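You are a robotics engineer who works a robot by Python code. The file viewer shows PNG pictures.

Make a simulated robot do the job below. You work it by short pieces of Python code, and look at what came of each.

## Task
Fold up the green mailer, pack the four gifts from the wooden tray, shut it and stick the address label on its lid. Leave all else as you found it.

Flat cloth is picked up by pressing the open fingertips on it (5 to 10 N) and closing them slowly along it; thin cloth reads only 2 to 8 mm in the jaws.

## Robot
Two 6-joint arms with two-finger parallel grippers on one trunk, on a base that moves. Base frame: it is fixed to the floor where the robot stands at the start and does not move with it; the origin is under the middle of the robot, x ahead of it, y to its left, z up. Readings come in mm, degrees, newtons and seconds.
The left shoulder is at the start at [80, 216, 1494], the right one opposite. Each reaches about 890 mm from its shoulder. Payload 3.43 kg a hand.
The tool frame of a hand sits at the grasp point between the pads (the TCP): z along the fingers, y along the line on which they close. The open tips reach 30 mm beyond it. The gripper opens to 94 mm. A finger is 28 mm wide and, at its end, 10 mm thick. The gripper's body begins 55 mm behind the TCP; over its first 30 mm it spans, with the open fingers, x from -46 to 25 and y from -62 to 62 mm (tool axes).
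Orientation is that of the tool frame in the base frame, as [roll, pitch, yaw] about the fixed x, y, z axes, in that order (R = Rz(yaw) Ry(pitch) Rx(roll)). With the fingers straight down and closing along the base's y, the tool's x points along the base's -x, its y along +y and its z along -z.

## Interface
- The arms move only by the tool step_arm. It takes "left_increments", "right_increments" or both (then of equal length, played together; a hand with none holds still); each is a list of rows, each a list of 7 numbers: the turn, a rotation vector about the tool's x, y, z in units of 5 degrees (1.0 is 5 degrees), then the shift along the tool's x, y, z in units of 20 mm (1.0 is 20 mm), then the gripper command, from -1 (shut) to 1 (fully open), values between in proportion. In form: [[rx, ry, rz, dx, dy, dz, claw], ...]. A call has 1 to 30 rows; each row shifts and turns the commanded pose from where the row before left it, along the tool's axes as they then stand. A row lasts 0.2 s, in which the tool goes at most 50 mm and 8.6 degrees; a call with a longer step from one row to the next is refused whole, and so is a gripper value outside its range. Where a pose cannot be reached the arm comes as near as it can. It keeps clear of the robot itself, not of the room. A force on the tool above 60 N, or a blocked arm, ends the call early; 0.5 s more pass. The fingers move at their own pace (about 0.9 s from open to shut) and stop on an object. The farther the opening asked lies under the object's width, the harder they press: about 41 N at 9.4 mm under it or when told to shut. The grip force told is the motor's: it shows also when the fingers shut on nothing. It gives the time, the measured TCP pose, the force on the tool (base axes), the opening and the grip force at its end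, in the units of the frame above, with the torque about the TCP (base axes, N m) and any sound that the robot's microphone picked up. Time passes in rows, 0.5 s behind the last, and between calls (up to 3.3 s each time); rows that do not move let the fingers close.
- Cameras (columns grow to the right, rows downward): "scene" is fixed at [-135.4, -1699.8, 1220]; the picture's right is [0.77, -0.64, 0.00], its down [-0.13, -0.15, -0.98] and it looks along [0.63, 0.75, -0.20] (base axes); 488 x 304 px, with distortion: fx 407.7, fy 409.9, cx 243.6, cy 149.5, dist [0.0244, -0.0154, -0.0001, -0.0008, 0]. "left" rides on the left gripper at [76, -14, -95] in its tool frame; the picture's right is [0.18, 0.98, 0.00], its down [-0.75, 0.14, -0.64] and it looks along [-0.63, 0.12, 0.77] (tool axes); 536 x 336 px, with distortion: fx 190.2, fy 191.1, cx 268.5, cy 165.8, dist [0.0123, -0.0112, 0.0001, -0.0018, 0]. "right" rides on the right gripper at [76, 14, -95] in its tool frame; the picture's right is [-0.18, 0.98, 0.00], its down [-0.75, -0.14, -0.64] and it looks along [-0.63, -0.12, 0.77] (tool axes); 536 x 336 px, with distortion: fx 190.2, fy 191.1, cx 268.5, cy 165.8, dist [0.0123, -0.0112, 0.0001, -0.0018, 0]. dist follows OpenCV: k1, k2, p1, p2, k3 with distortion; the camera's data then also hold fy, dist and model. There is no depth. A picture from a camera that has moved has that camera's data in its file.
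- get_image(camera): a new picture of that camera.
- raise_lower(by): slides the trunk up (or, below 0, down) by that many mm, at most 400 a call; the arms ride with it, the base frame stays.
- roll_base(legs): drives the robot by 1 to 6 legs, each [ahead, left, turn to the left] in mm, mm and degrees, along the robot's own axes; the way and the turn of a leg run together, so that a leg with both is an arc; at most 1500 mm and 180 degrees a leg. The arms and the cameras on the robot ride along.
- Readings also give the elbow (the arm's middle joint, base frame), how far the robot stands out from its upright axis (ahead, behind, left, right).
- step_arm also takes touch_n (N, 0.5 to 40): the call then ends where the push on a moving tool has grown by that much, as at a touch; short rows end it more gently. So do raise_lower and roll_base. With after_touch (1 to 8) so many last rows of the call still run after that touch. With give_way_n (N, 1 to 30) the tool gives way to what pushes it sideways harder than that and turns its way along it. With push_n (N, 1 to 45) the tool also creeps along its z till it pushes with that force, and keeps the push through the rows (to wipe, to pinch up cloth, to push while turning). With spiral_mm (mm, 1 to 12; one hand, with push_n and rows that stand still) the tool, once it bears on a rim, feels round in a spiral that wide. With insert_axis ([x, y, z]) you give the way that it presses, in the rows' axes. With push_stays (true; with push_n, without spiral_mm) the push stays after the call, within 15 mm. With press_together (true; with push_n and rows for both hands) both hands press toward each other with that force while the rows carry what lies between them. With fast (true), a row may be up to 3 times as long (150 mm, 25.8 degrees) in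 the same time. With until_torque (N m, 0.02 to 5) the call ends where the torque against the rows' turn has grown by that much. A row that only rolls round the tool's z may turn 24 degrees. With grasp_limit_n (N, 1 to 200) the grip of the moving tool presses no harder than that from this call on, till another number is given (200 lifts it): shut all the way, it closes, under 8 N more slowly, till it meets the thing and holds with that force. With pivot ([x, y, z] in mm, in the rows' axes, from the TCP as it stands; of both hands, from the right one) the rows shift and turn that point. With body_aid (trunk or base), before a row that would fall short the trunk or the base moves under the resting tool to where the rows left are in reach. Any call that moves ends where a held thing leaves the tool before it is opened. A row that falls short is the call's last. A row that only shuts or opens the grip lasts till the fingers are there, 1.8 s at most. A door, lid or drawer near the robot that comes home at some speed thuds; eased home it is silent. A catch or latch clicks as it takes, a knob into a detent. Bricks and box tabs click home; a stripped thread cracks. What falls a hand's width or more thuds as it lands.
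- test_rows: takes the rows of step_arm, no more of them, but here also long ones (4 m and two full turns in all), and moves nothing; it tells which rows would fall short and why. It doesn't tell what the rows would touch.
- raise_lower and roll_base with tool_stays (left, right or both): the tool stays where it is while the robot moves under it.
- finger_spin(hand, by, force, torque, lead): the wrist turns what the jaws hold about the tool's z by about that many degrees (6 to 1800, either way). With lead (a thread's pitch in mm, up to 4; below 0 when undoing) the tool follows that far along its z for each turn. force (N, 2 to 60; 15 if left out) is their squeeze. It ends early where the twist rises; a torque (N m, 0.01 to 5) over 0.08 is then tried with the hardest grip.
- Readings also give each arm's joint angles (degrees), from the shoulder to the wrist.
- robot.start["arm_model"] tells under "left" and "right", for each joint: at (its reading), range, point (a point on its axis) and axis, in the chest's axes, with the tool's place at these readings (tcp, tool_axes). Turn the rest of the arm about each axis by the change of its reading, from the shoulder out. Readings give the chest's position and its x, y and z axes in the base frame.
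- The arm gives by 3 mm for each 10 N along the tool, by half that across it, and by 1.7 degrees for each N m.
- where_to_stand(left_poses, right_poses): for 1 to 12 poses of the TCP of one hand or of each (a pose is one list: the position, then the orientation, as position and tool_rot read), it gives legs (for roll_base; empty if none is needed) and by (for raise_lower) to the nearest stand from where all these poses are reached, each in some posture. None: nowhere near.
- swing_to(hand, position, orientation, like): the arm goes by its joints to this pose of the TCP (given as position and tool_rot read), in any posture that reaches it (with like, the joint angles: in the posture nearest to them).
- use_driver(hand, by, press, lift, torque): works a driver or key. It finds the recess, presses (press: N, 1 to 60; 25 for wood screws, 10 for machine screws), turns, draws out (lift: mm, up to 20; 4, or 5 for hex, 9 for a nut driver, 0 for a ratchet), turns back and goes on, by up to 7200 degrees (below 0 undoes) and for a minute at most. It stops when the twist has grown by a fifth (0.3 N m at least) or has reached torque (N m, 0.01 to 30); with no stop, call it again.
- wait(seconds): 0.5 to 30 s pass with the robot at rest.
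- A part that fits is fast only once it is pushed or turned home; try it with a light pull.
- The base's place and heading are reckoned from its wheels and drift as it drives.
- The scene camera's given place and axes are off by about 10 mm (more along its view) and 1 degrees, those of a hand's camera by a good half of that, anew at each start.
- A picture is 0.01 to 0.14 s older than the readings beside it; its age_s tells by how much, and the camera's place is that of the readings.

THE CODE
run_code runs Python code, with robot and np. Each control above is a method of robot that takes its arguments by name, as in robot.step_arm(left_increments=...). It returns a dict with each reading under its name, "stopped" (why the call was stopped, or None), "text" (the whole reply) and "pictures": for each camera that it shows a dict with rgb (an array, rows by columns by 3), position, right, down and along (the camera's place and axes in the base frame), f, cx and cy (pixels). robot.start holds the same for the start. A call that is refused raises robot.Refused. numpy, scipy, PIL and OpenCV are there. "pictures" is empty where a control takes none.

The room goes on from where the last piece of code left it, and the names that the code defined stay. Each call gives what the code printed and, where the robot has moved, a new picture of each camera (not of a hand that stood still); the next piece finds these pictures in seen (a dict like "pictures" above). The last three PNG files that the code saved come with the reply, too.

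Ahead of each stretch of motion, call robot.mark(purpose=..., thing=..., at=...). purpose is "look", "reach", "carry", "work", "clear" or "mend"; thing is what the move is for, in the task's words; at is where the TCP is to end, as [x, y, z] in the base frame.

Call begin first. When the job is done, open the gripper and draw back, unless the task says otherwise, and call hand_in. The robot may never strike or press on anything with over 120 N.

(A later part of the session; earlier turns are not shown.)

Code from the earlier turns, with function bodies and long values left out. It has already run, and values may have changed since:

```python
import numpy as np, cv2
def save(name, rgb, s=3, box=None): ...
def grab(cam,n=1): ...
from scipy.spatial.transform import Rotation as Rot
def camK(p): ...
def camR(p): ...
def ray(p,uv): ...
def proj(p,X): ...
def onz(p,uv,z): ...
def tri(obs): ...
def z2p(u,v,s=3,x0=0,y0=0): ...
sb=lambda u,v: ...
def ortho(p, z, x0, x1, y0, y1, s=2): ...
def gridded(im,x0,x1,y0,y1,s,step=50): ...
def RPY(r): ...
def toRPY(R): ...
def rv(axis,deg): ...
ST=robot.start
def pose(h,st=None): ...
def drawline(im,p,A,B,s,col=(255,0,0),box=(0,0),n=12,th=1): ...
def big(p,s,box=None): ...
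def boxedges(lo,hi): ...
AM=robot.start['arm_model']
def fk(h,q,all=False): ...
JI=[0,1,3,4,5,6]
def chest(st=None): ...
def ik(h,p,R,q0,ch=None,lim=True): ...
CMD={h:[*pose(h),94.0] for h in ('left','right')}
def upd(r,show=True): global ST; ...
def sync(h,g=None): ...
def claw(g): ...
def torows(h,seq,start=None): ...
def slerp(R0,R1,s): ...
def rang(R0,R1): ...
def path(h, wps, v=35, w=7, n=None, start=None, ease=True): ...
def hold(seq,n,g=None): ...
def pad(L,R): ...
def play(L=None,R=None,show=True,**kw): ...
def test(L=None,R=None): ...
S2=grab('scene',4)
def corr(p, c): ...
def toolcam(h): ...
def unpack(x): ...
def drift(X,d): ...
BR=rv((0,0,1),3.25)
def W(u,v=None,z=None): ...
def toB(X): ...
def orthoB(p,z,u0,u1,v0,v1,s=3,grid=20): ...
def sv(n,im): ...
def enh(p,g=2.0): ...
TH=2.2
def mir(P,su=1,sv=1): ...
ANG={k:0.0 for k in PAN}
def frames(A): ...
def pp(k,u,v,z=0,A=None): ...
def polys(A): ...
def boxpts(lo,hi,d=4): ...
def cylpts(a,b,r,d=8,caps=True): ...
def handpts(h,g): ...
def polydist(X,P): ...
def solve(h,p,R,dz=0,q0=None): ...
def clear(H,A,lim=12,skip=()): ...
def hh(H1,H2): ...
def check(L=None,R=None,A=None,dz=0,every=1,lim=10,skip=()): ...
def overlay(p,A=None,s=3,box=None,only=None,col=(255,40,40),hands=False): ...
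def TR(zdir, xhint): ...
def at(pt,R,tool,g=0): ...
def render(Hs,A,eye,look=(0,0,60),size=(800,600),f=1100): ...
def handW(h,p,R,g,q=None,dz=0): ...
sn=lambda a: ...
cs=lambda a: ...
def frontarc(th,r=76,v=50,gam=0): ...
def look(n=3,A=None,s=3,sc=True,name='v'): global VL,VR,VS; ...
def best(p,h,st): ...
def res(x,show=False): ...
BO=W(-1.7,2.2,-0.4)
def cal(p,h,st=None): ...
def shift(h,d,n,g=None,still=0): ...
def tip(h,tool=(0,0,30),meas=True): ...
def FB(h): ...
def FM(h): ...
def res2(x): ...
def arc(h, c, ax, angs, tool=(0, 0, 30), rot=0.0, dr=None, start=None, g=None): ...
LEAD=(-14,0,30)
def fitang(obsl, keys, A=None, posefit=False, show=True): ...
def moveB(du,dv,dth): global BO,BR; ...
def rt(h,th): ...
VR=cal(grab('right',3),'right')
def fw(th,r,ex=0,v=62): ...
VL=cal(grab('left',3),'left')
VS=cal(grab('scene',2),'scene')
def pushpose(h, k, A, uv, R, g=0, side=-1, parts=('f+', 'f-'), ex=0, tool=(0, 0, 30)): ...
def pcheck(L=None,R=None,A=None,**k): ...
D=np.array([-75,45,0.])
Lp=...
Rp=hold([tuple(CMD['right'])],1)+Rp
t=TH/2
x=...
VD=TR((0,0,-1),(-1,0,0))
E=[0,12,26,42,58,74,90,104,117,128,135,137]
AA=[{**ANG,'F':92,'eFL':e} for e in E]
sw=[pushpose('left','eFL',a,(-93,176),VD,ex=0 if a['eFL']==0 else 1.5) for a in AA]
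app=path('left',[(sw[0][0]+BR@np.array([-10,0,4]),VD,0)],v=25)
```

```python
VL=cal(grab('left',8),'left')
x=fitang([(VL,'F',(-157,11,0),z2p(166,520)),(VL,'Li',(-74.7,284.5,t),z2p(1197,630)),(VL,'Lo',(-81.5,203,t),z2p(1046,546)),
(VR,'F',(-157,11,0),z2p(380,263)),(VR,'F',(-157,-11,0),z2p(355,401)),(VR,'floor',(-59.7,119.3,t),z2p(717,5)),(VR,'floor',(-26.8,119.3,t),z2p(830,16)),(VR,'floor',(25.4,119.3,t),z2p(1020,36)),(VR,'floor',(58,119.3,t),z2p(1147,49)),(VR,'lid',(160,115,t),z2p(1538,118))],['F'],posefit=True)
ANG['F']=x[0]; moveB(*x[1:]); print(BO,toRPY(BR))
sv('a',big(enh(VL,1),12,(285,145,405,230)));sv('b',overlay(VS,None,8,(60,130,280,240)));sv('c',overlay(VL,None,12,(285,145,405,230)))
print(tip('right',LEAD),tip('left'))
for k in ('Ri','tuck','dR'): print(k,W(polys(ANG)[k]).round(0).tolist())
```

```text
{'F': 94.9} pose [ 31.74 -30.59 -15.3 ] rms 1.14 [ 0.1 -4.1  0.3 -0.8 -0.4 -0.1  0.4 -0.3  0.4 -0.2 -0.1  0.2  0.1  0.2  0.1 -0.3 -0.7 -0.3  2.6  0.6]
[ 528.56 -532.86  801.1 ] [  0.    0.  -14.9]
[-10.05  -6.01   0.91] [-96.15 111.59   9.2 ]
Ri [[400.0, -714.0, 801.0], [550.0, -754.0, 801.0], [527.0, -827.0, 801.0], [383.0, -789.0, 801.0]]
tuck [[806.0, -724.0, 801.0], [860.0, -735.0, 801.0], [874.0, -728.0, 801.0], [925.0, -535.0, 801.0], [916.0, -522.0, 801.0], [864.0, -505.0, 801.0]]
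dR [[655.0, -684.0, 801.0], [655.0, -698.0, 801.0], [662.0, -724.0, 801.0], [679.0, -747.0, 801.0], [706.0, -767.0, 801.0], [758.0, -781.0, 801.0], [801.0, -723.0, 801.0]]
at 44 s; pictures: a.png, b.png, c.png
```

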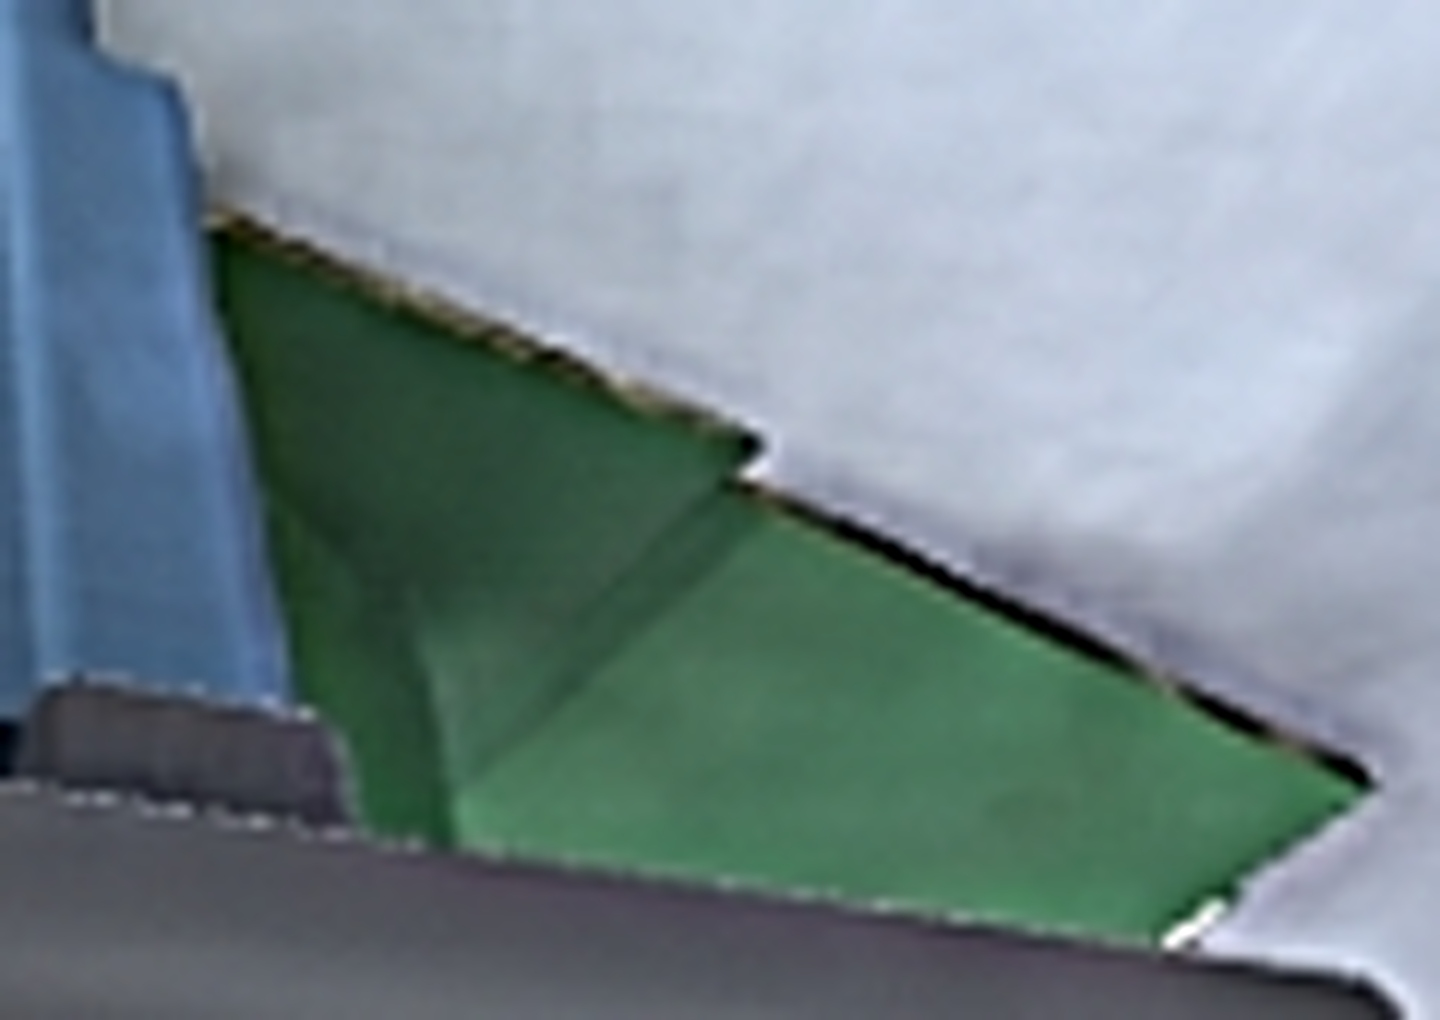

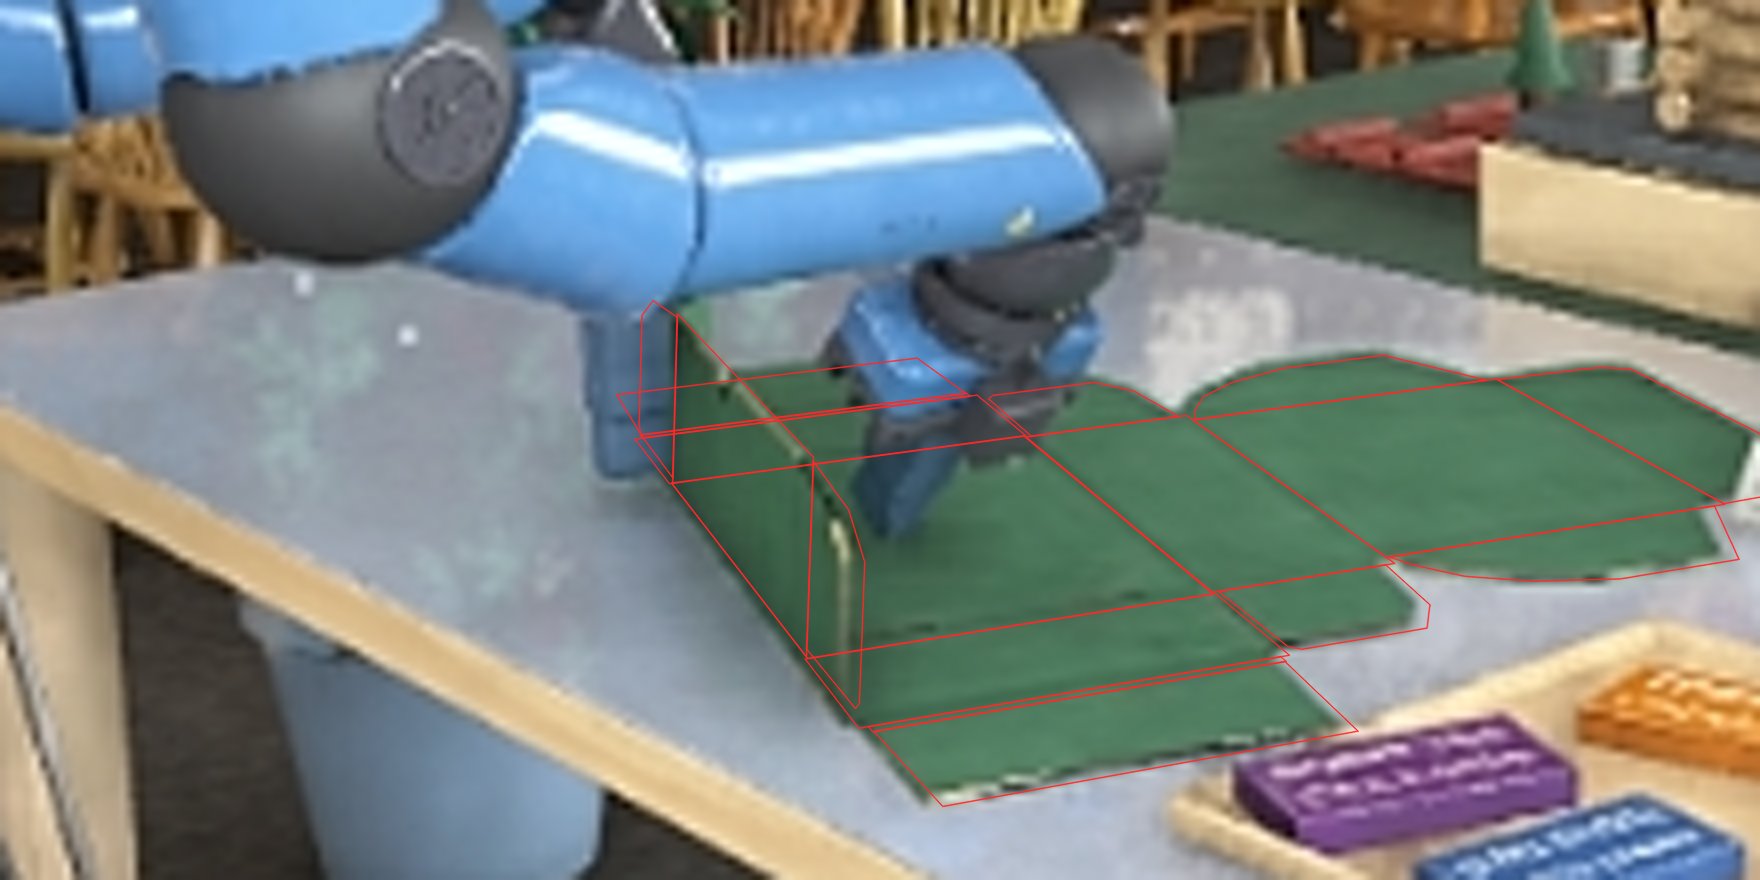

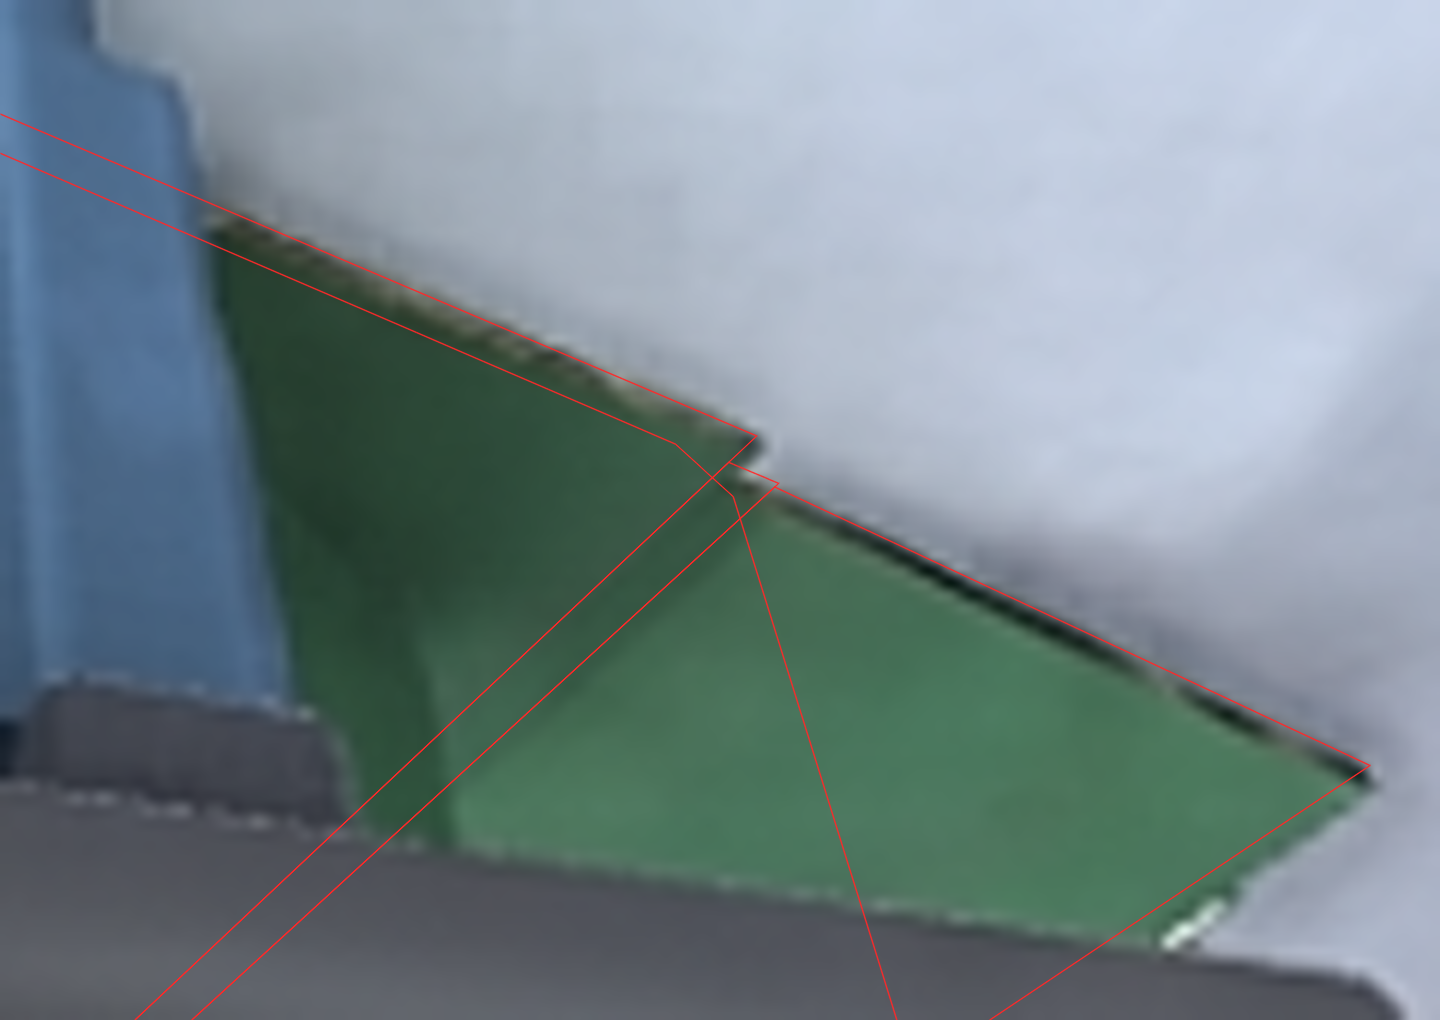

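```python
x=fitang([(VL,'eFL',(-88,199,-t),z2p(412,600,12,285,145))],['eFL'],A={**ANG,'eFL':40}); ANG['eFL']=x[0]
print('card/tray change',np.abs(VS['rgb'][110:280,300:430].astype(int)-S2['rgb'][110:280,300:430]).mean(),np.abs(VS['rgb'][215:280,215:370].astype(int)-S2['rgb'][215:280,215:370]).mean())
BO_now,BR_now=BO.copy(),BR.copy()
def backpose(th,beta=10,s=56,d0=-3,roll=0,hz=0,g=0):
    # left jaws on the left back ear; wall at th; hinge lifted by hz; blank rolled about its right edge
    Rw=rv((0,-1,0),th); z=np.array([-sn(beta),-cs(beta),0]); xx=np.array([cs(beta),-sn(beta),0])
    Q=Rw@np.c_[xx,np.cross(z,xx),z]; pt=np.array([81,0,hz])+Rw@np.array([s,122.5+d0,0])
    Rr=rv((1,0,0),roll); c=np.array([0,-285,0]); pt=c+Rr@(pt-c)
    return at(pt,BR@Rr@Q,(0,0,30),g)
def pinchF(v=-20,tilt=25,z=42,g=0,roll=0,lean=0,h='right'):
    sg=1 if h=='right' else -1
    Q=rv((0,1,0),lean)@BR.T@TR((0,sg*sn(tilt),-cs(tilt)),(0,sg,0)); pt=np.array([-80.5,0,0])+rv((0,1,0),lean)@np.array([0,v,z])
    Rr=rv((1,0,0),roll); c=np.array([0,-285,0]); pt=c+Rr@(pt-c)
    return at(pt,BR@Rr@Q,(0,0,30),g)
def margin(h,q):
    rg=np.array(AM[h]['range'])[JI]; return np.minimum(q[JI]-rg[:,0],rg[:,1]-q[JI]).min()
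for dz in (0,-50,-90):
  for (bx,by,yaw) in ((480,-500,3),(480,-520,12),(470,-540,20),(455,-530,10)):
    BO=np.array([bx,by,801.1]); BR=rv((0,0,1),yaw); out=[]
    q=np.array([20,20,0,60,-80,-100,-90.])
    for th,roll,hz in ((0,8,0),(18,0,40),(50,0,0),(90,0,0),(130,0,0)):
        P_=backpose(th,roll=roll,hz=hz); q,e=solve('left',P_[0],P_[1],dz,q); out.append((np.round(q[JI]).astype(int).tolist(),round(e)))
    P_=pinchF(roll=8); qr,e=solve('right',P_[0],P_[1],dz)
    print(dz,bx,by,yaw,out[0],out[1],out[2],out[4],'R',np.round(qr[JI]).astype(int).tolist(),round(e))
BO,BR=BO_now.copy(),BR_now.copy()
```

```text
{'eFL': 26.0} pose  rms 4.34 [0.4 6.1]
card/tray change 1.1441025641025642 2.198014888337469
0 480 -500 3 ([7, 41, 22, -36, -115, 19], 486) ([20, 35, 22, 66, -114, 121], 91) ([21, 33, 22, 65, -108, 89], 64) ([27, 19, 37, 72, -102, 12], 0) R [-22, -13, 114, 30, -88, 115] 0
0 480 -520 12 ([8, 38, 22, -49, -115, 2], 545) ([22, 32, 22, 72, -107, 122], 49) ([23, 28, 26, 71, -102, 91], 23) ([28, 6, 56, 77, -97, 20], 0) R [-15, -11, 112, 33, -96, 101] 0
0 470 -540 20 ([8, 36, 22, -60, -115, -14], 589) ([24, 31, 15, 75, -100, 116], 17) ([25, 19, 38, 75, -98, 95], 0) ([29, -5, 69, 81, -91, 23], 0) R [-9, -10, 111, 34, -104, 90] 0
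0 455 -530 10 ([8, 39, 22, -37, -115, 15], 508) ([21, 31, 22, 71, -107, 121], 38) ([22, 25, 31, 71, -102, 93], 12) ([28, 3, 60, 76, -99, 20], 0) R [-15, -16, 116, 33, -94, 103] 0
-50 480 -500 3 ([6, 43, 22, -43, -115, 13], 499) ([20, 37, 22, 69, -114, 126], 53) ([21, 34, 26, 68, -109, 95], 25) ([27, 12, 59, 75, -106, 27], 0) R [-22, -12, 122, 30, -96, 119] 0
-50 480 -520 12 ([7, 40, 22, -58, -115, -6], 558) ([22, 35, 20, 74, -107, 125], 13) ([23, 26, 37, 73, -104, 100], 0) ([28, 1, 72, 79, -100, 31], 0) R [-15, -9, 120, 34, -104, 106] 0
-50 470 -540 20 ([7, 36, 22, -71, -115, -24], 599) ([24, 18, 49, 80, -104, 137], 0) ([25, 11, 59, 78, -101, 109], 0) ([29, -9, 83, 81, -93, 33], 0) R [-9, -8, 119, 35, -111, 95] 0
-50 455 -530 10 ([7, 40, 22, -45, -115, 8], 526) ([21, 43, 2, 70, -104, 113], 6) ([24, 124, 2, 86, -115, -172], 872) ([28, 124, 2, 81, -114, -172], 949) R [-15, -15, 124, 34, -102, 108] 0
-90 480 -500 3 ([6, 44, 22, -50, -115, 7], 513) ([19, 40, 22, 71, -114, 129], 25) ([21, 37, 25, 69, -110, 97], 0) ([27, 9, 70, 78, -108, 35], 0) R [-22, -9, 128, 31, -102, 123] 0
-90 480 -520 12 ([6, 41, 22, -68, -115, -15], 569) ([22, 28, 40, 78, -110, 138], 0) ([23, 20, 54, 77, -107, 111], 0) ([28, -1, 82, 80, -101, 39], 0) R [-15, -7, 125, 35, -110, 111] 0
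-90 470 -540 20 ([7, 37, 22, -82, -115, -35], 611) ([24, 124, 2, 113, -64, -47], 1093) ([27, 124, 2, 97, -68, -172], 975) ([30, 124, 2, 103, -65, -172], 1080) R [-9, -6, 124, 37, -115, 100] 12
-90 455 -530 10 ([6, 42, 22, -54, -115, 0], 544) ([22, 124, 2, 64, -95, -172], 802) ([24, 124, 2, 64, -94, -172], 828) ([28, 124, 2, 63, -87, -172], 938) R [-15, -13, 130, 35, -109, 112] 0
at 44 s; pictures: none, as the robot has not moved
```

```python
GEO={}
for h in ('left','right'):
    T,Rt,pts,axs=fk(h,np.zeros(7),True); wz=T-205*Rt[:,2]
    GEO[h]=dict(S=pts[1],E=pts[3],Wp=pts[5],axs=axs,Rt=Rt,T=T,Lt=np.linalg.norm(T-pts[5])); print(h,pts[[1,3,4,5]].round(1).tolist(),axs.round(2).tolist(),T.round(1))
def aik(h,p,R,q0,ch=None):
    c,C=ch or chest(); p=C.T@(np.array(p)-c); R=C.T@R; G=GEO[h]; rg=np.array(AM[h]['range'])
    w=p-G['Lt']*R[:,2]-G['S']; a=G['E']-G['S']; b=G['Wp']-G['E']; la,lb=np.linalg.norm(a),np.linalg.norm(b)
    an=lambda v:np.arctan2(v[0],-v[2]); best=None; d=np.linalg.norm(w)
    for flip in (1,-1):
        az=np.arctan2(flip*w[1],flip*w[0]); r=flip*np.hypot(w[0],w[1]); q1=np.degrees(az)*np.sign(G['axs'][0][2])
        ce=(d*d-la*la-lb*lb)/(2*la*lb); over=max(0,d-la-lb+1); be=np.arccos(np.clip(ce,-1,1))
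        q4=be-(an(b)-an(a)); q2=np.arctan2(r,-w[2])-np.arctan2(lb*np.sin(be),la+lb*np.cos(be))-an(a)
        q=np.array([q1,np.degrees(q2),0,np.degrees(q4),0,0,0])
        R3=rv(G['axs'][0],q[0])@rv(G['axs'][1],q[1])@rv(G['axs'][3],q[3]); M=R3.T@R@G['Rt'].T
        z=G['axs'][4]/np.linalg.norm(G['axs'][4]); y=G['axs'][5]-z*(z@G['axs'][5]); y/=np.linalg.norm(y); Bm=np.c_[np.cross(y,z),y,z]
        e=Rot.from_matrix(Bm.T@M@Bm).as_euler('ZYZ',degrees=True); s7=np.sign(G['axs'][6]@z)
        for (e0,e1,e2) in ((e[0],e[1],e[2]),(e[0]+180,-e[1],e[2]+180)):
            qq=q.copy(); qq[4]=(e0+180)%360-180; qq[5]=e1; qq[6]=(s7*e2+180)%360-180
            viol=np.maximum(0,np.maximum(rg[:,0]-qq,qq-rg[:,1])).sum()+over
            cost=np.abs(qq-np.array(q0)).sum()+(0 if flip==1 else 300)
            if best is None or cost<best[0]: best=(cost,qq,viol)
    return best[1],best[2]
def solve(h,p,R,dz=0,q0=None):
    c,C=chest(); return aik(h,p,R,q0 if q0 is not None else ST[h+'_joint angles'],(c+[0,0,dz],C))
for h in CMD: print(solve(h,*pose(h)),ST[h+'_joint angles'])
for dz in (0,-60,-110):
  for (bx,by,yaw) in ((480,-500,3),(480,-520,12),(470,-540,20),(455,-530,10)):
    BO=np.array([bx,by,801.1]); BR=rv((0,0,1),yaw); out=[]
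    q=np.array([20,20,0,60,80,-100,140.])
    for th,roll,hz in ((0,8,0),(18,0,40),(50,0,0),(90,0,0),(130,0,0)):
        P_=backpose(th,roll=roll,hz=hz); q,e=solve('left',P_[0],P_[1],dz,q); out.append((np.round(q[JI]).astype(int).tolist(),round(e)))
    P_=pinchF(roll=8); qr,e=solve('right',P_[0],P_[1],dz)
    print(dz,bx,by,yaw,out[0],out[1],out[2],out[4],'R',np.round(qr[JI]).astype(int).tolist(),round(e))
BO,BR=BO_now.copy(),BR_now.copy()
```

```text
left [[79.7, 215.9, 0.2], [116.8, 215.8, -362.2], [79.8, 215.8, -463.8], [79.9, 215.7, -679.8]] [[-0.0, 0.0, 1.0], [0.0, -1.0, 0.0], [0.0, 0.0, 0.0], [0.0, -1.0, 0.0], [-0.0, 0.0, 1.0], [-0.0, -1.0, 0.0], [-0.0, 0.0, 1.0]] [  79.9  215.7 -884.8]
right [[79.7, -215.4, 0.3], [116.7, -215.5, -362.1], [79.7, -215.5, -463.8], [79.7, -215.6, -679.7]] [[0.0, -0.0, -1.0], [-0.0, -1.0, 0.0], [0.0, 0.0, 0.0], [-0.0, -1.0, 0.0], [0.0, -0.0, -1.0], [0.0, -1.0, 0.0], [-0.0, -0.0, -1.0]] [  79.7 -215.5 -884.7]
(array([-12.52,  -3.54,   0.  ,  99.36,  -0.29, -96.51,   9.87]), np.float64(0.0)) [-12.5, -3.5, 0.0, 99.2, -0.3, -96.3, 9.8]
(array([-12.63,   4.  ,   0.  ,  81.14,  39.7 , -77.48,  96.09]), np.float64(0.0)) [-12.5, 4.0, 0.0, 81.3, 39.8, -77.5, 96.1]
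0 480 -500 3 ([19, 40, 12, 65, -107, 138], 71) ([19, 39, 12, 68, -110, 119], 82) ([21, 38, 12, 66, -105, 86], 59) ([27, 19, 37, 72, -102, 12], 0) R [-22, -13, 114, 30, -88, 115] 0
0 480 -520 12 ([21, 37, 12, 69, -101, 137], 34) ([22, 36, 12, 72, -105, 118], 45) ([23, 34, 12, 70, -99, 84], 23) ([28, 6, 56, 77, -97, 20], 0) R [-15, -11, 112, 33, -96, 101] 0
0 470 -540 20 ([24, 26, 29, 74, -99, 144], 0) ([24, 32, 12, 75, -100, 115], 6) ([25, 19, 38, 75, -98, 95], 0) ([29, -5, 69, 81, -91, 23], 0) R [-9, -10, 111, 34, -104, 90] 0
0 455 -530 10 ([20, 36, 12, 68, -102, 136], 23) ([21, 35, 12, 71, -105, 117], 35) ([22, 33, 12, 69, -100, 83], 13) ([28, 3, 60, 76, -99, 20], 0) R [-15, -16, 116, 33, -94, 103] 0
-60 480 -500 3 ([19, 44, 12, 66, -109, 142], 30) ([19, 42, 12, 70, -111, 122], 41) ([21, 41, 12, 67, -107, 89], 17) ([27, 11, 62, 76, -107, 29], 0) R [-22, -11, 123, 31, -97, 120] 0
-60 480 -520 12 ([21, 32, 32, 72, -106, 151], 0) ([22, 39, 12, 73, -106, 121], 2) ([23, 24, 42, 74, -105, 103], 0) ([28, 0, 75, 79, -100, 33], 0) R [-15, -9, 121, 34, -106, 107] 0
-60 470 -540 20 ([24, 16, 58, 77, -104, 162], 0) ([24, 17, 53, 81, -105, 140], 0) ([25, 10, 62, 78, -102, 111], 0) ([29, -10, 86, 81, -93, 35], 0) R [-9, -8, 120, 36, -113, 97] 0
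-60 455 -530 10 ([20, 26, 41, 73, -108, 155], 0) ([21, 29, 33, 75, -109, 131], 0) ([22, 20, 49, 74, -107, 105], 0) ([28, -2, 78, 79, -102, 33], 0) R [-15, -14, 126, 34, -104, 109] 0
-110 480 -500 3 ([19, 43, 21, 69, -112, 149], 0) ([19, 45, 12, 71, -112, 126], 8) ([21, 32, 38, 73, -112, 105], 0) ([27, 8, 75, 79, -109, 40], 0) R [-22, -8, 130, 32, -106, 126] 0
-110 480 -520 12 ([21, 25, 53, 77, -110, 166], 0) ([22, 26, 48, 80, -111, 144], 0) ([23, 19, 60, 78, -108, 116], 0) ([28, -2, 87, 81, -102, 43], 0) R [-15, -6, 128, 36, -114, 113] 0
-110 470 -540 20 ([24, 13, 71, 80, -106, 173], 1) ([24, 13, 68, 84, -106, 152], 0) ([25, 7, 76, 80, -103, 122], 0) ([29, -12, 97, 82, -95, 44], 0) R [-9, -5, 127, 39, -120, 103] 5
-110 455 -530 10 ([20, 21, 59, 77, -111, 168], 0) ([21, 22, 55, 81, -112, 146], 0) ([22, 16, 65, 78, -110, 117], 0) ([28, -4, 89, 81, -104, 43], 0) R [-15, -11, 133, 36, -112, 115] 0
at 44 s; pictures: none, as the robot has not moved
```

```python
ANG['F']=93; ANG['eFL']=25
NEWB=(np.array([464,-535,801.1]),rv((0,0,1),12))
def inB(Bf,fn):
    global BO,BR
    o=(BO,BR); BO,BR=Bf
    try: return fn()
    finally: BO,BR=o
def earR(sg=1,lead=(0.35,-0.94),tilt=35):
    l=np.array([lead[0],lead[1]*sg]); l=l/np.linalg.norm(l); return TR((*(l*sn(tilt)),-cs(tilt)),(*l,0.01))
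Lgoal=inB(NEWB,lambda:at((-104,225,130),earR(),(0,0,30),0))
p=CMD['left'][0]
Lp=path('left',[(p+BR@np.array([-22,6,4]),None),(p+BR@np.array([-50,25,60]),slerp(CMD['left'][1],Lgoal[1],.25)),Lgoal],n=17,w=8.2)
Rg=pinchF(z=102,g=44,lean=0); Rg=(Rg[0]+BR@np.array([2,0,0]),Rg[1],44)
p=pose('right')[0]
Rp=hold([tuple(CMD['right'])],1)+path('right',[(p+[0,0,8],None,0),(p+np.array([5,0,85]),slerp(CMD['right'][1],Rg[1],.6),15),(Rg[0]+BR@np.array([25,0,0]),Rg[1],30),Rg],n=15,w=6)
check(Lp,Rp,every=2,lim=12); print(max(np.linalg.norm(r[:3])*5 for r in torows('left',Lp))); test(Lp,Rp)
```

```text
0  l q[-12, -6, 102, 0, -97, 9] {'f-:F': 10.9} r q[-13, 5, 79, 40, -77, 96] {'f+:floor': -1.1, 'f+:table': -8.1, 'f-:floor': -1.1, 'f-:table': -8.1} hh 85.6
2  l q[-6, -7, 109, 5, -103, 19] {} r q[-13, 4, 80, 40, -78, 96] {'f+:floor': -1.0, 'f+:table': -1.8, 'f-:floor': -1.0, 'f-:table': -1.8} hh 121.1
4  l q[0, -8, 115, 11, -109, 30] {} r q[-13, 4, 86, 38, -81, 102] {} hh 149.0
6  l q[6, -12, 119, 16, -110, 42] {} r q[-15, 3, 92, 34, -83, 109] {} hh 166.5
8  l q[12, -15, 122, 21, -111, 53] {} r q[-16, 3, 98, 30, -87, 117] {} hh 183.1
10  l q[20, -19, 126, 26, -111, 63] {} r q[-18, 2, 103, 26, -89, 123] {} hh 193.1
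12  l q[28, -23, 129, 30, -111, 72] {} r q[-21, -2, 109, 22, -91, 130] {} hh 193.4
14  l q[38, -28, 133, 34, -111, 79] {} r q[-24, -5, 114, 18, -91, 135] {} hh 197.4
16  l q[46, -31, 135, 36, -111, 84] {} r q[-27, -8, 116, 18, -91, 138] {} hh 194.6
8.147819737308614
left hand would fall short: row 13, 14, 15, 16, 17 (row 13: the arm would meet the robot's body; short by 11.0 mm and 7.0 degrees; no clear posture reaches the last pose from here; it does with the base 0.0 mm ahead and 100.0 to the left; it does with the tool turned by [25.0, 16.0, 0.0] degrees about the base axes; with body_aid the robot looks for a place from which the rows are in reach)
at 44 s; pictures: scene
```

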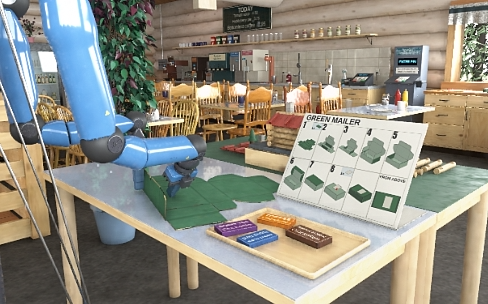

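```python
NEWB=(np.array([470,-535,801.1]),rv((0,0,1),12))
Lgoal=inB(NEWB,lambda:at((-108,180,98),TR((sn(8),0,-cs(8)),(-0.5,-1,0)),(0,0,30),0))
p=CMD['left'][0]
Lp=path('left',[(p+BR@np.array([-22,6,4]),None),(p+BR@np.array([-50,15,50]),slerp(CMD['left'][1],Lgoal[1],.35)),Lgoal],n=15,w=8.2)
check(Lp,Rp,every=3,lim=12); print(max(np.linalg.norm(r[:3])*5 for r in torows('left',Lp))); test(Lp,Rp)
```

```text
0  l q[-12, -5, 102, 0, -97, 9] {'f+:F': 8.7, 'f+:eFL': 10.3, 'f-:F': 6.1, 'f-:eFL': 11.1} r q[-13, 5, 79, 40, -77, 96] {'f+:floor': -1.1, 'f+:table': -8.1, 'f-:floor': -1.1, 'f-:table': -8.1} hh 82.1
3  l q[-10, -10, 111, 0, -100, 22] {} r q[-13, 4, 82, 40, -80, 98] {'f+:floor': 8.5, 'f+:table': 10.7, 'f-:floor': 8.5, 'f-:table': 10.7} hh 117.8
6  l q[-9, -14, 119, 0, -102, 39] {} r q[-15, 3, 92, 34, -83, 109] {} hh 140.1
9  l q[-11, -21, 127, -1, -101, 58] {} r q[-17, 3, 100, 28, -88, 120] {} hh 148.1
12  l q[-15, -27, 133, -2, -99, 78] {} r q[-21, -2, 109, 22, -91, 130] {} hh 138.3
15  l q[-18, -31, 136, -4, -98, 89] {} r q[-26, -7, 115, 18, -91, 137] {} hh 107.3
16  l q[-18, -31, 136, -4, -98, 89] {} r q[-27, -8, 116, 18, -91, 138] {} hh 101.4
5.7888815549357275
every row is in reach
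at 44 s; pictures: scene
```

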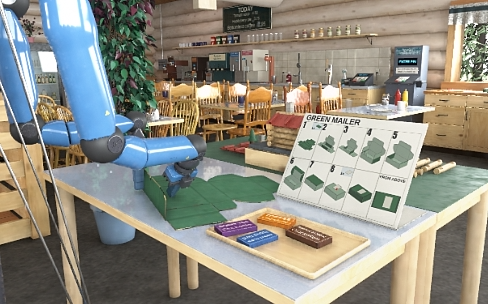

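```python
robot.mark(purpose='mend',thing='green mailer',at=(Rg[0]-[0,0,60]).round().tolist())
play(Lp,Rp)
look()
```

```text
t 48.3 stopped: None | left joints allow a turn about the tool's z of: [260.0, -80.0] / right joints allow a turn about the tool's z of: [30.0, -310.0] | chest z 1413.5
  left [322.4, -381.7, 927.5] [-172.9, 3.3, -104.1] F [0.0, -0.7, 0.4] T [0.04, 0.01, 0.02] open 0.2 31.4 q [-18.1, -30.8, 0.0, 136.1, -3.6, -98.3, 89.9]
  right [444.6, -544.8, 931.1] [-179.6, -24.9, 74.8] F [0.7, 0.2, 0.4] T [-0.02, 0.0, 0.02] open 44.0 0.1 q [-26.5, -7.6, 0.0, 116.7, 17.7, -91.2, 137.9]
    left meas-cmd [-0.5  0.6 -1.3] 0.25
    right meas-cmd [ 0.3 -0.5  0.8] 0.4
at 48 s; pictures: scene, right, left, vl.png, vr.png, vs.png
```

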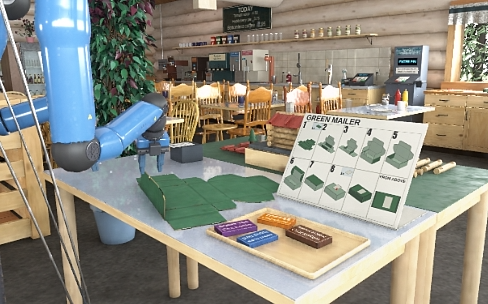

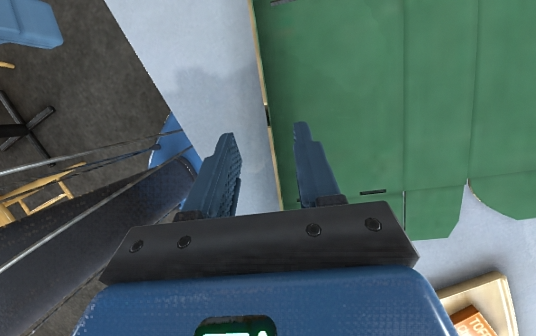

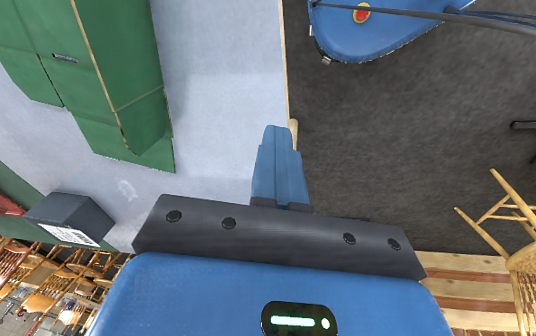

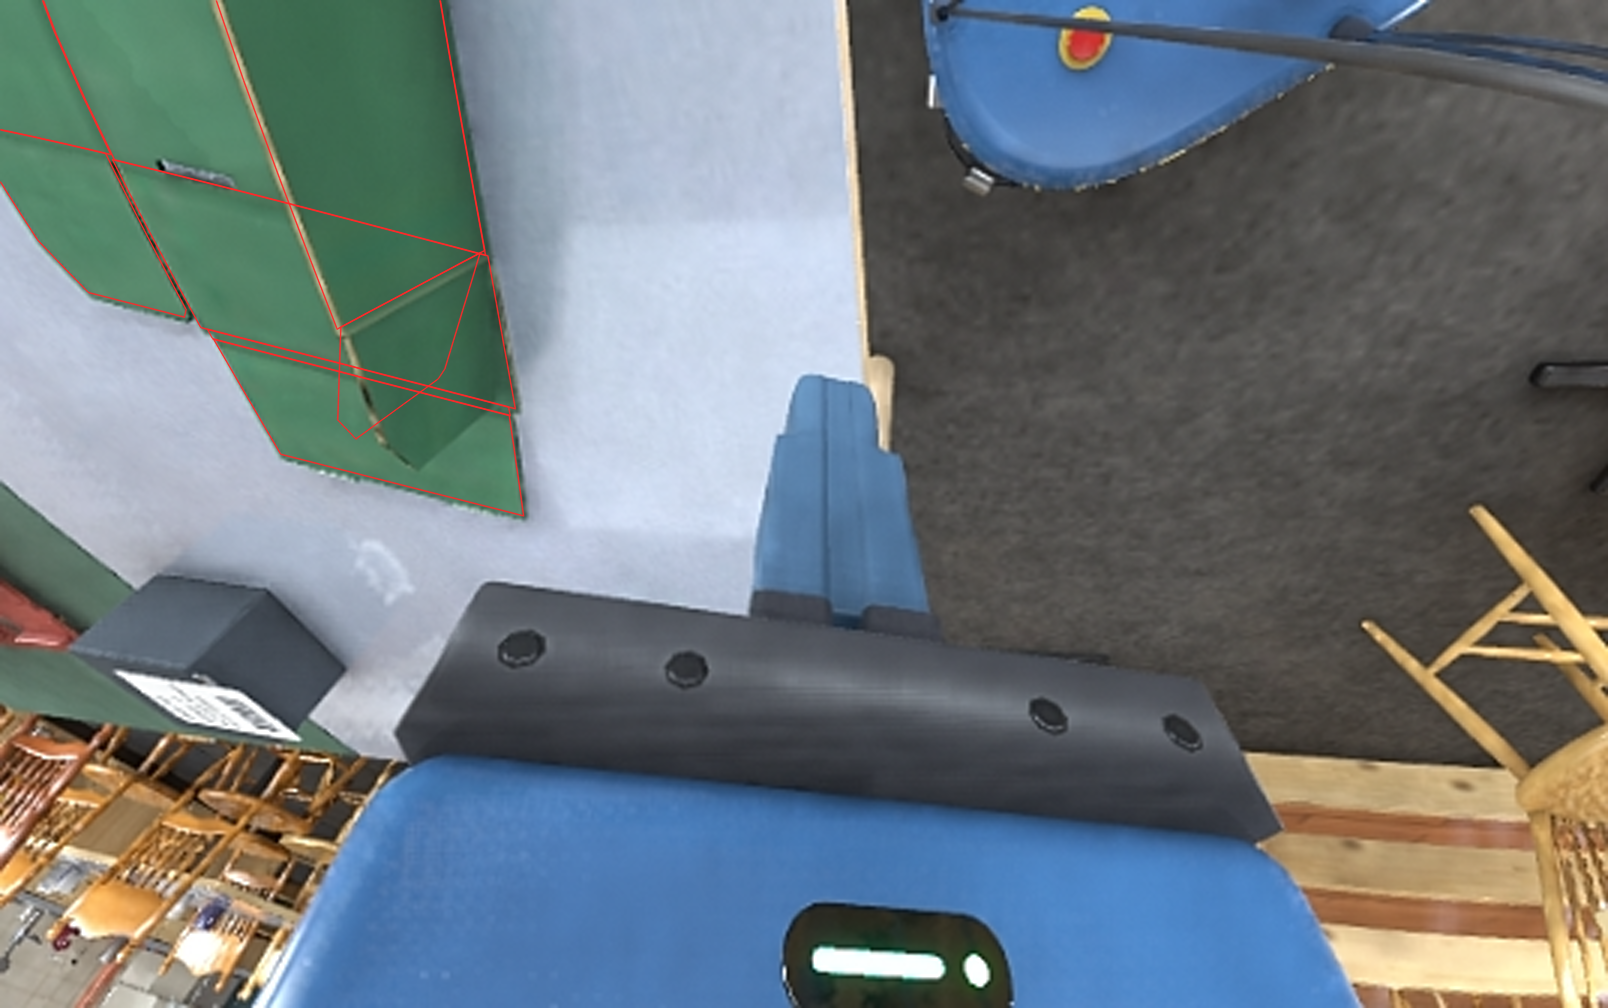

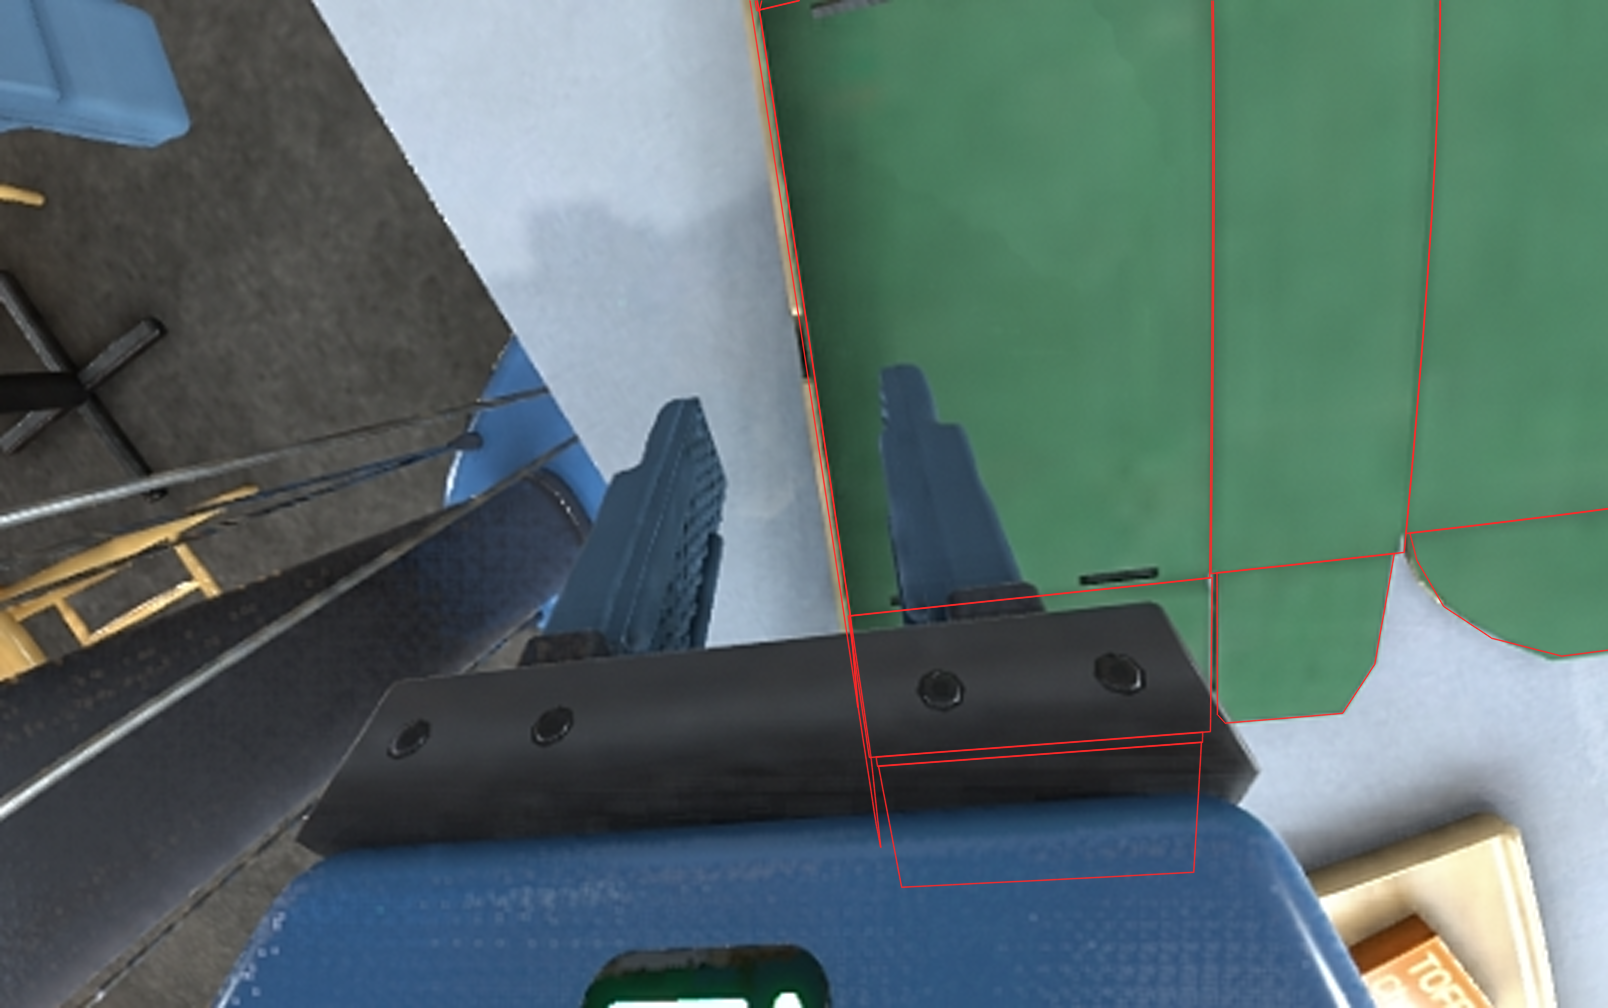

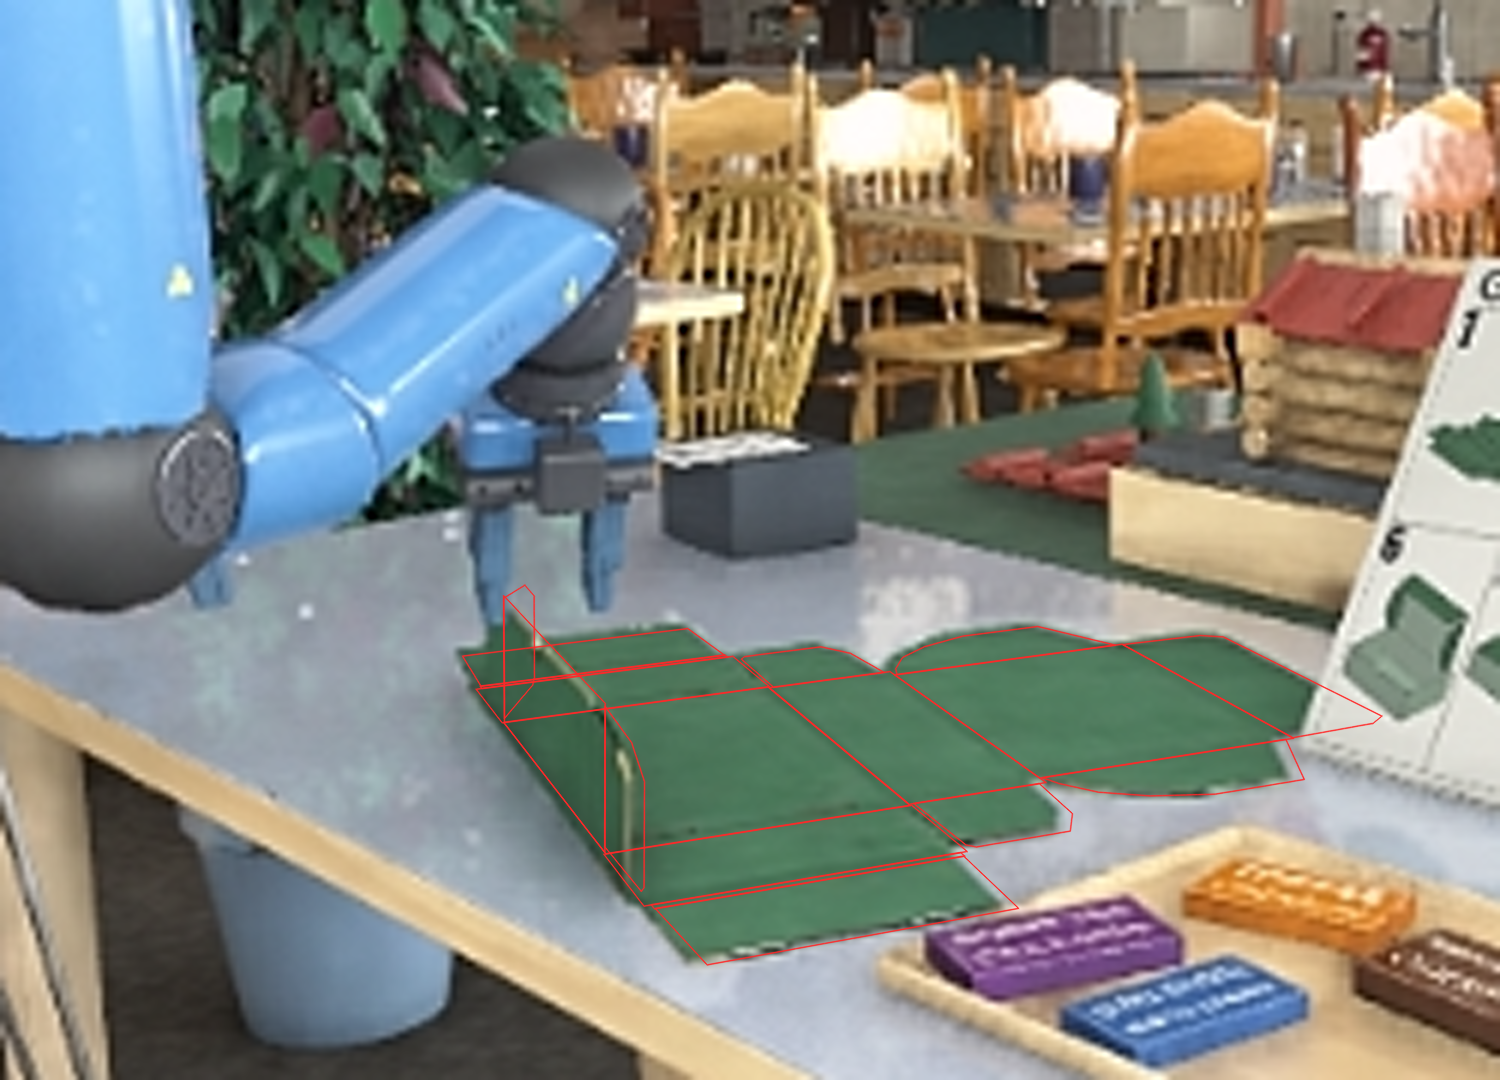

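```python
ANG['F']=91.5; ANG['eFL']=2
LAB0=[(VL,dict(ST))]
robot.mark(purpose='reach',thing='green mailer',at=(CMD['right'][0]-[0,0,60]).round().tolist())
upd(robot.raise_lower(by=-60),False)
for h in CMD:
    CMD[h][0]=CMD[h][0]+[0,0,-60]; print(h,pose(h)[0]-CMD[h][0],rang(pose(h)[1],CMD[h][1]))
g0=pinchF(z=42,lean=0)
play(None,[(g0[0],g0[1],20),(g0[0],g0[1],0),(g0[0],g0[1],0),(g0[0],g0[1],0),(g0[0],g0[1],0)])
print(FM('right'))
```

```text
left [-1.65  0.66 -0.91] 0.25408526774190904
right [-0.3  -0.15  1.61] 0.3640031055504268
t 51.2 stopped: None | right joints allow a turn about the tool's z of: [30.0, -310.0] | chest z 1352.2
  left [321.2, -381.6, 867.7] [-172.9, 3.3, -104.1] F [-0.7, -0.2, 0.4] T [0.01, -0.03, -0.02] open 0.2 32.1 q [-18.0, -30.8, 0.0, 136.2, -3.5, -98.3, 89.8]
  right [440.8, -543.8, 872.0] [-179.5, -24.9, 74.8] F [0.1, -0.6, 0.3] T [0.01, 0.04, 0.0] open 6.7 41.3 q [-26.7, -7.9, 0.0, 116.9, 17.7, -91.1, 138.0]
    right meas-cmd [-1.6 -0.1  1.7] 0.47
[ 0.02 -0.09  0.94]
at 51 s; pictures: scene, right, left
```

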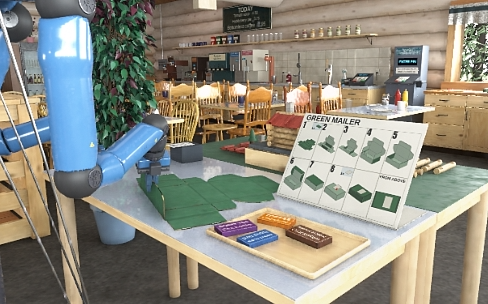

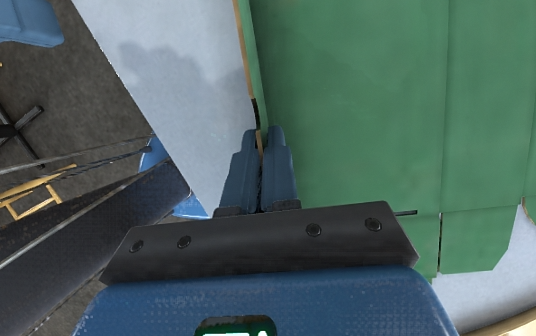

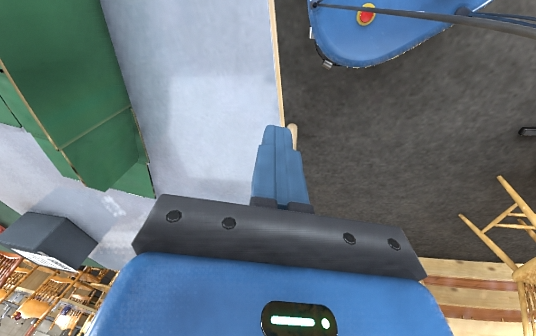

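```python
r=upd(robot.wait(seconds=0.5))
VR=cal(grab('right',6),'right');VL=cal(grab('left',4),'left')
sv('a',overlay(VR,None,8,(200,60,330,220)));sv('b',overlay(VL,None,5,(0,0,220,280)))
```

```text
t 51.7 stopped: None |  | chest z 1352.2
  left [321.2, -381.6, 867.7] [-172.9, 3.3, -104.1] F [-0.6, 0.1, 0.1] T [-0.02, -0.01, 0.05] open 0.2 32.1 q [-18.0, -30.8, 0.0, 136.2, -3.5, -98.3, 89.8]
  right [440.8, -543.7, 872.0] [-179.5, -24.9, 74.8] F [-1.0, -0.7, 0.8] T [0.01, 0.02, -0.02] open 6.7 40.7 q [-26.7, -7.9, 0.0, 116.9, 17.7, -91.1, 138.0]
at 52 s; pictures: scene, a.png, b.png
```

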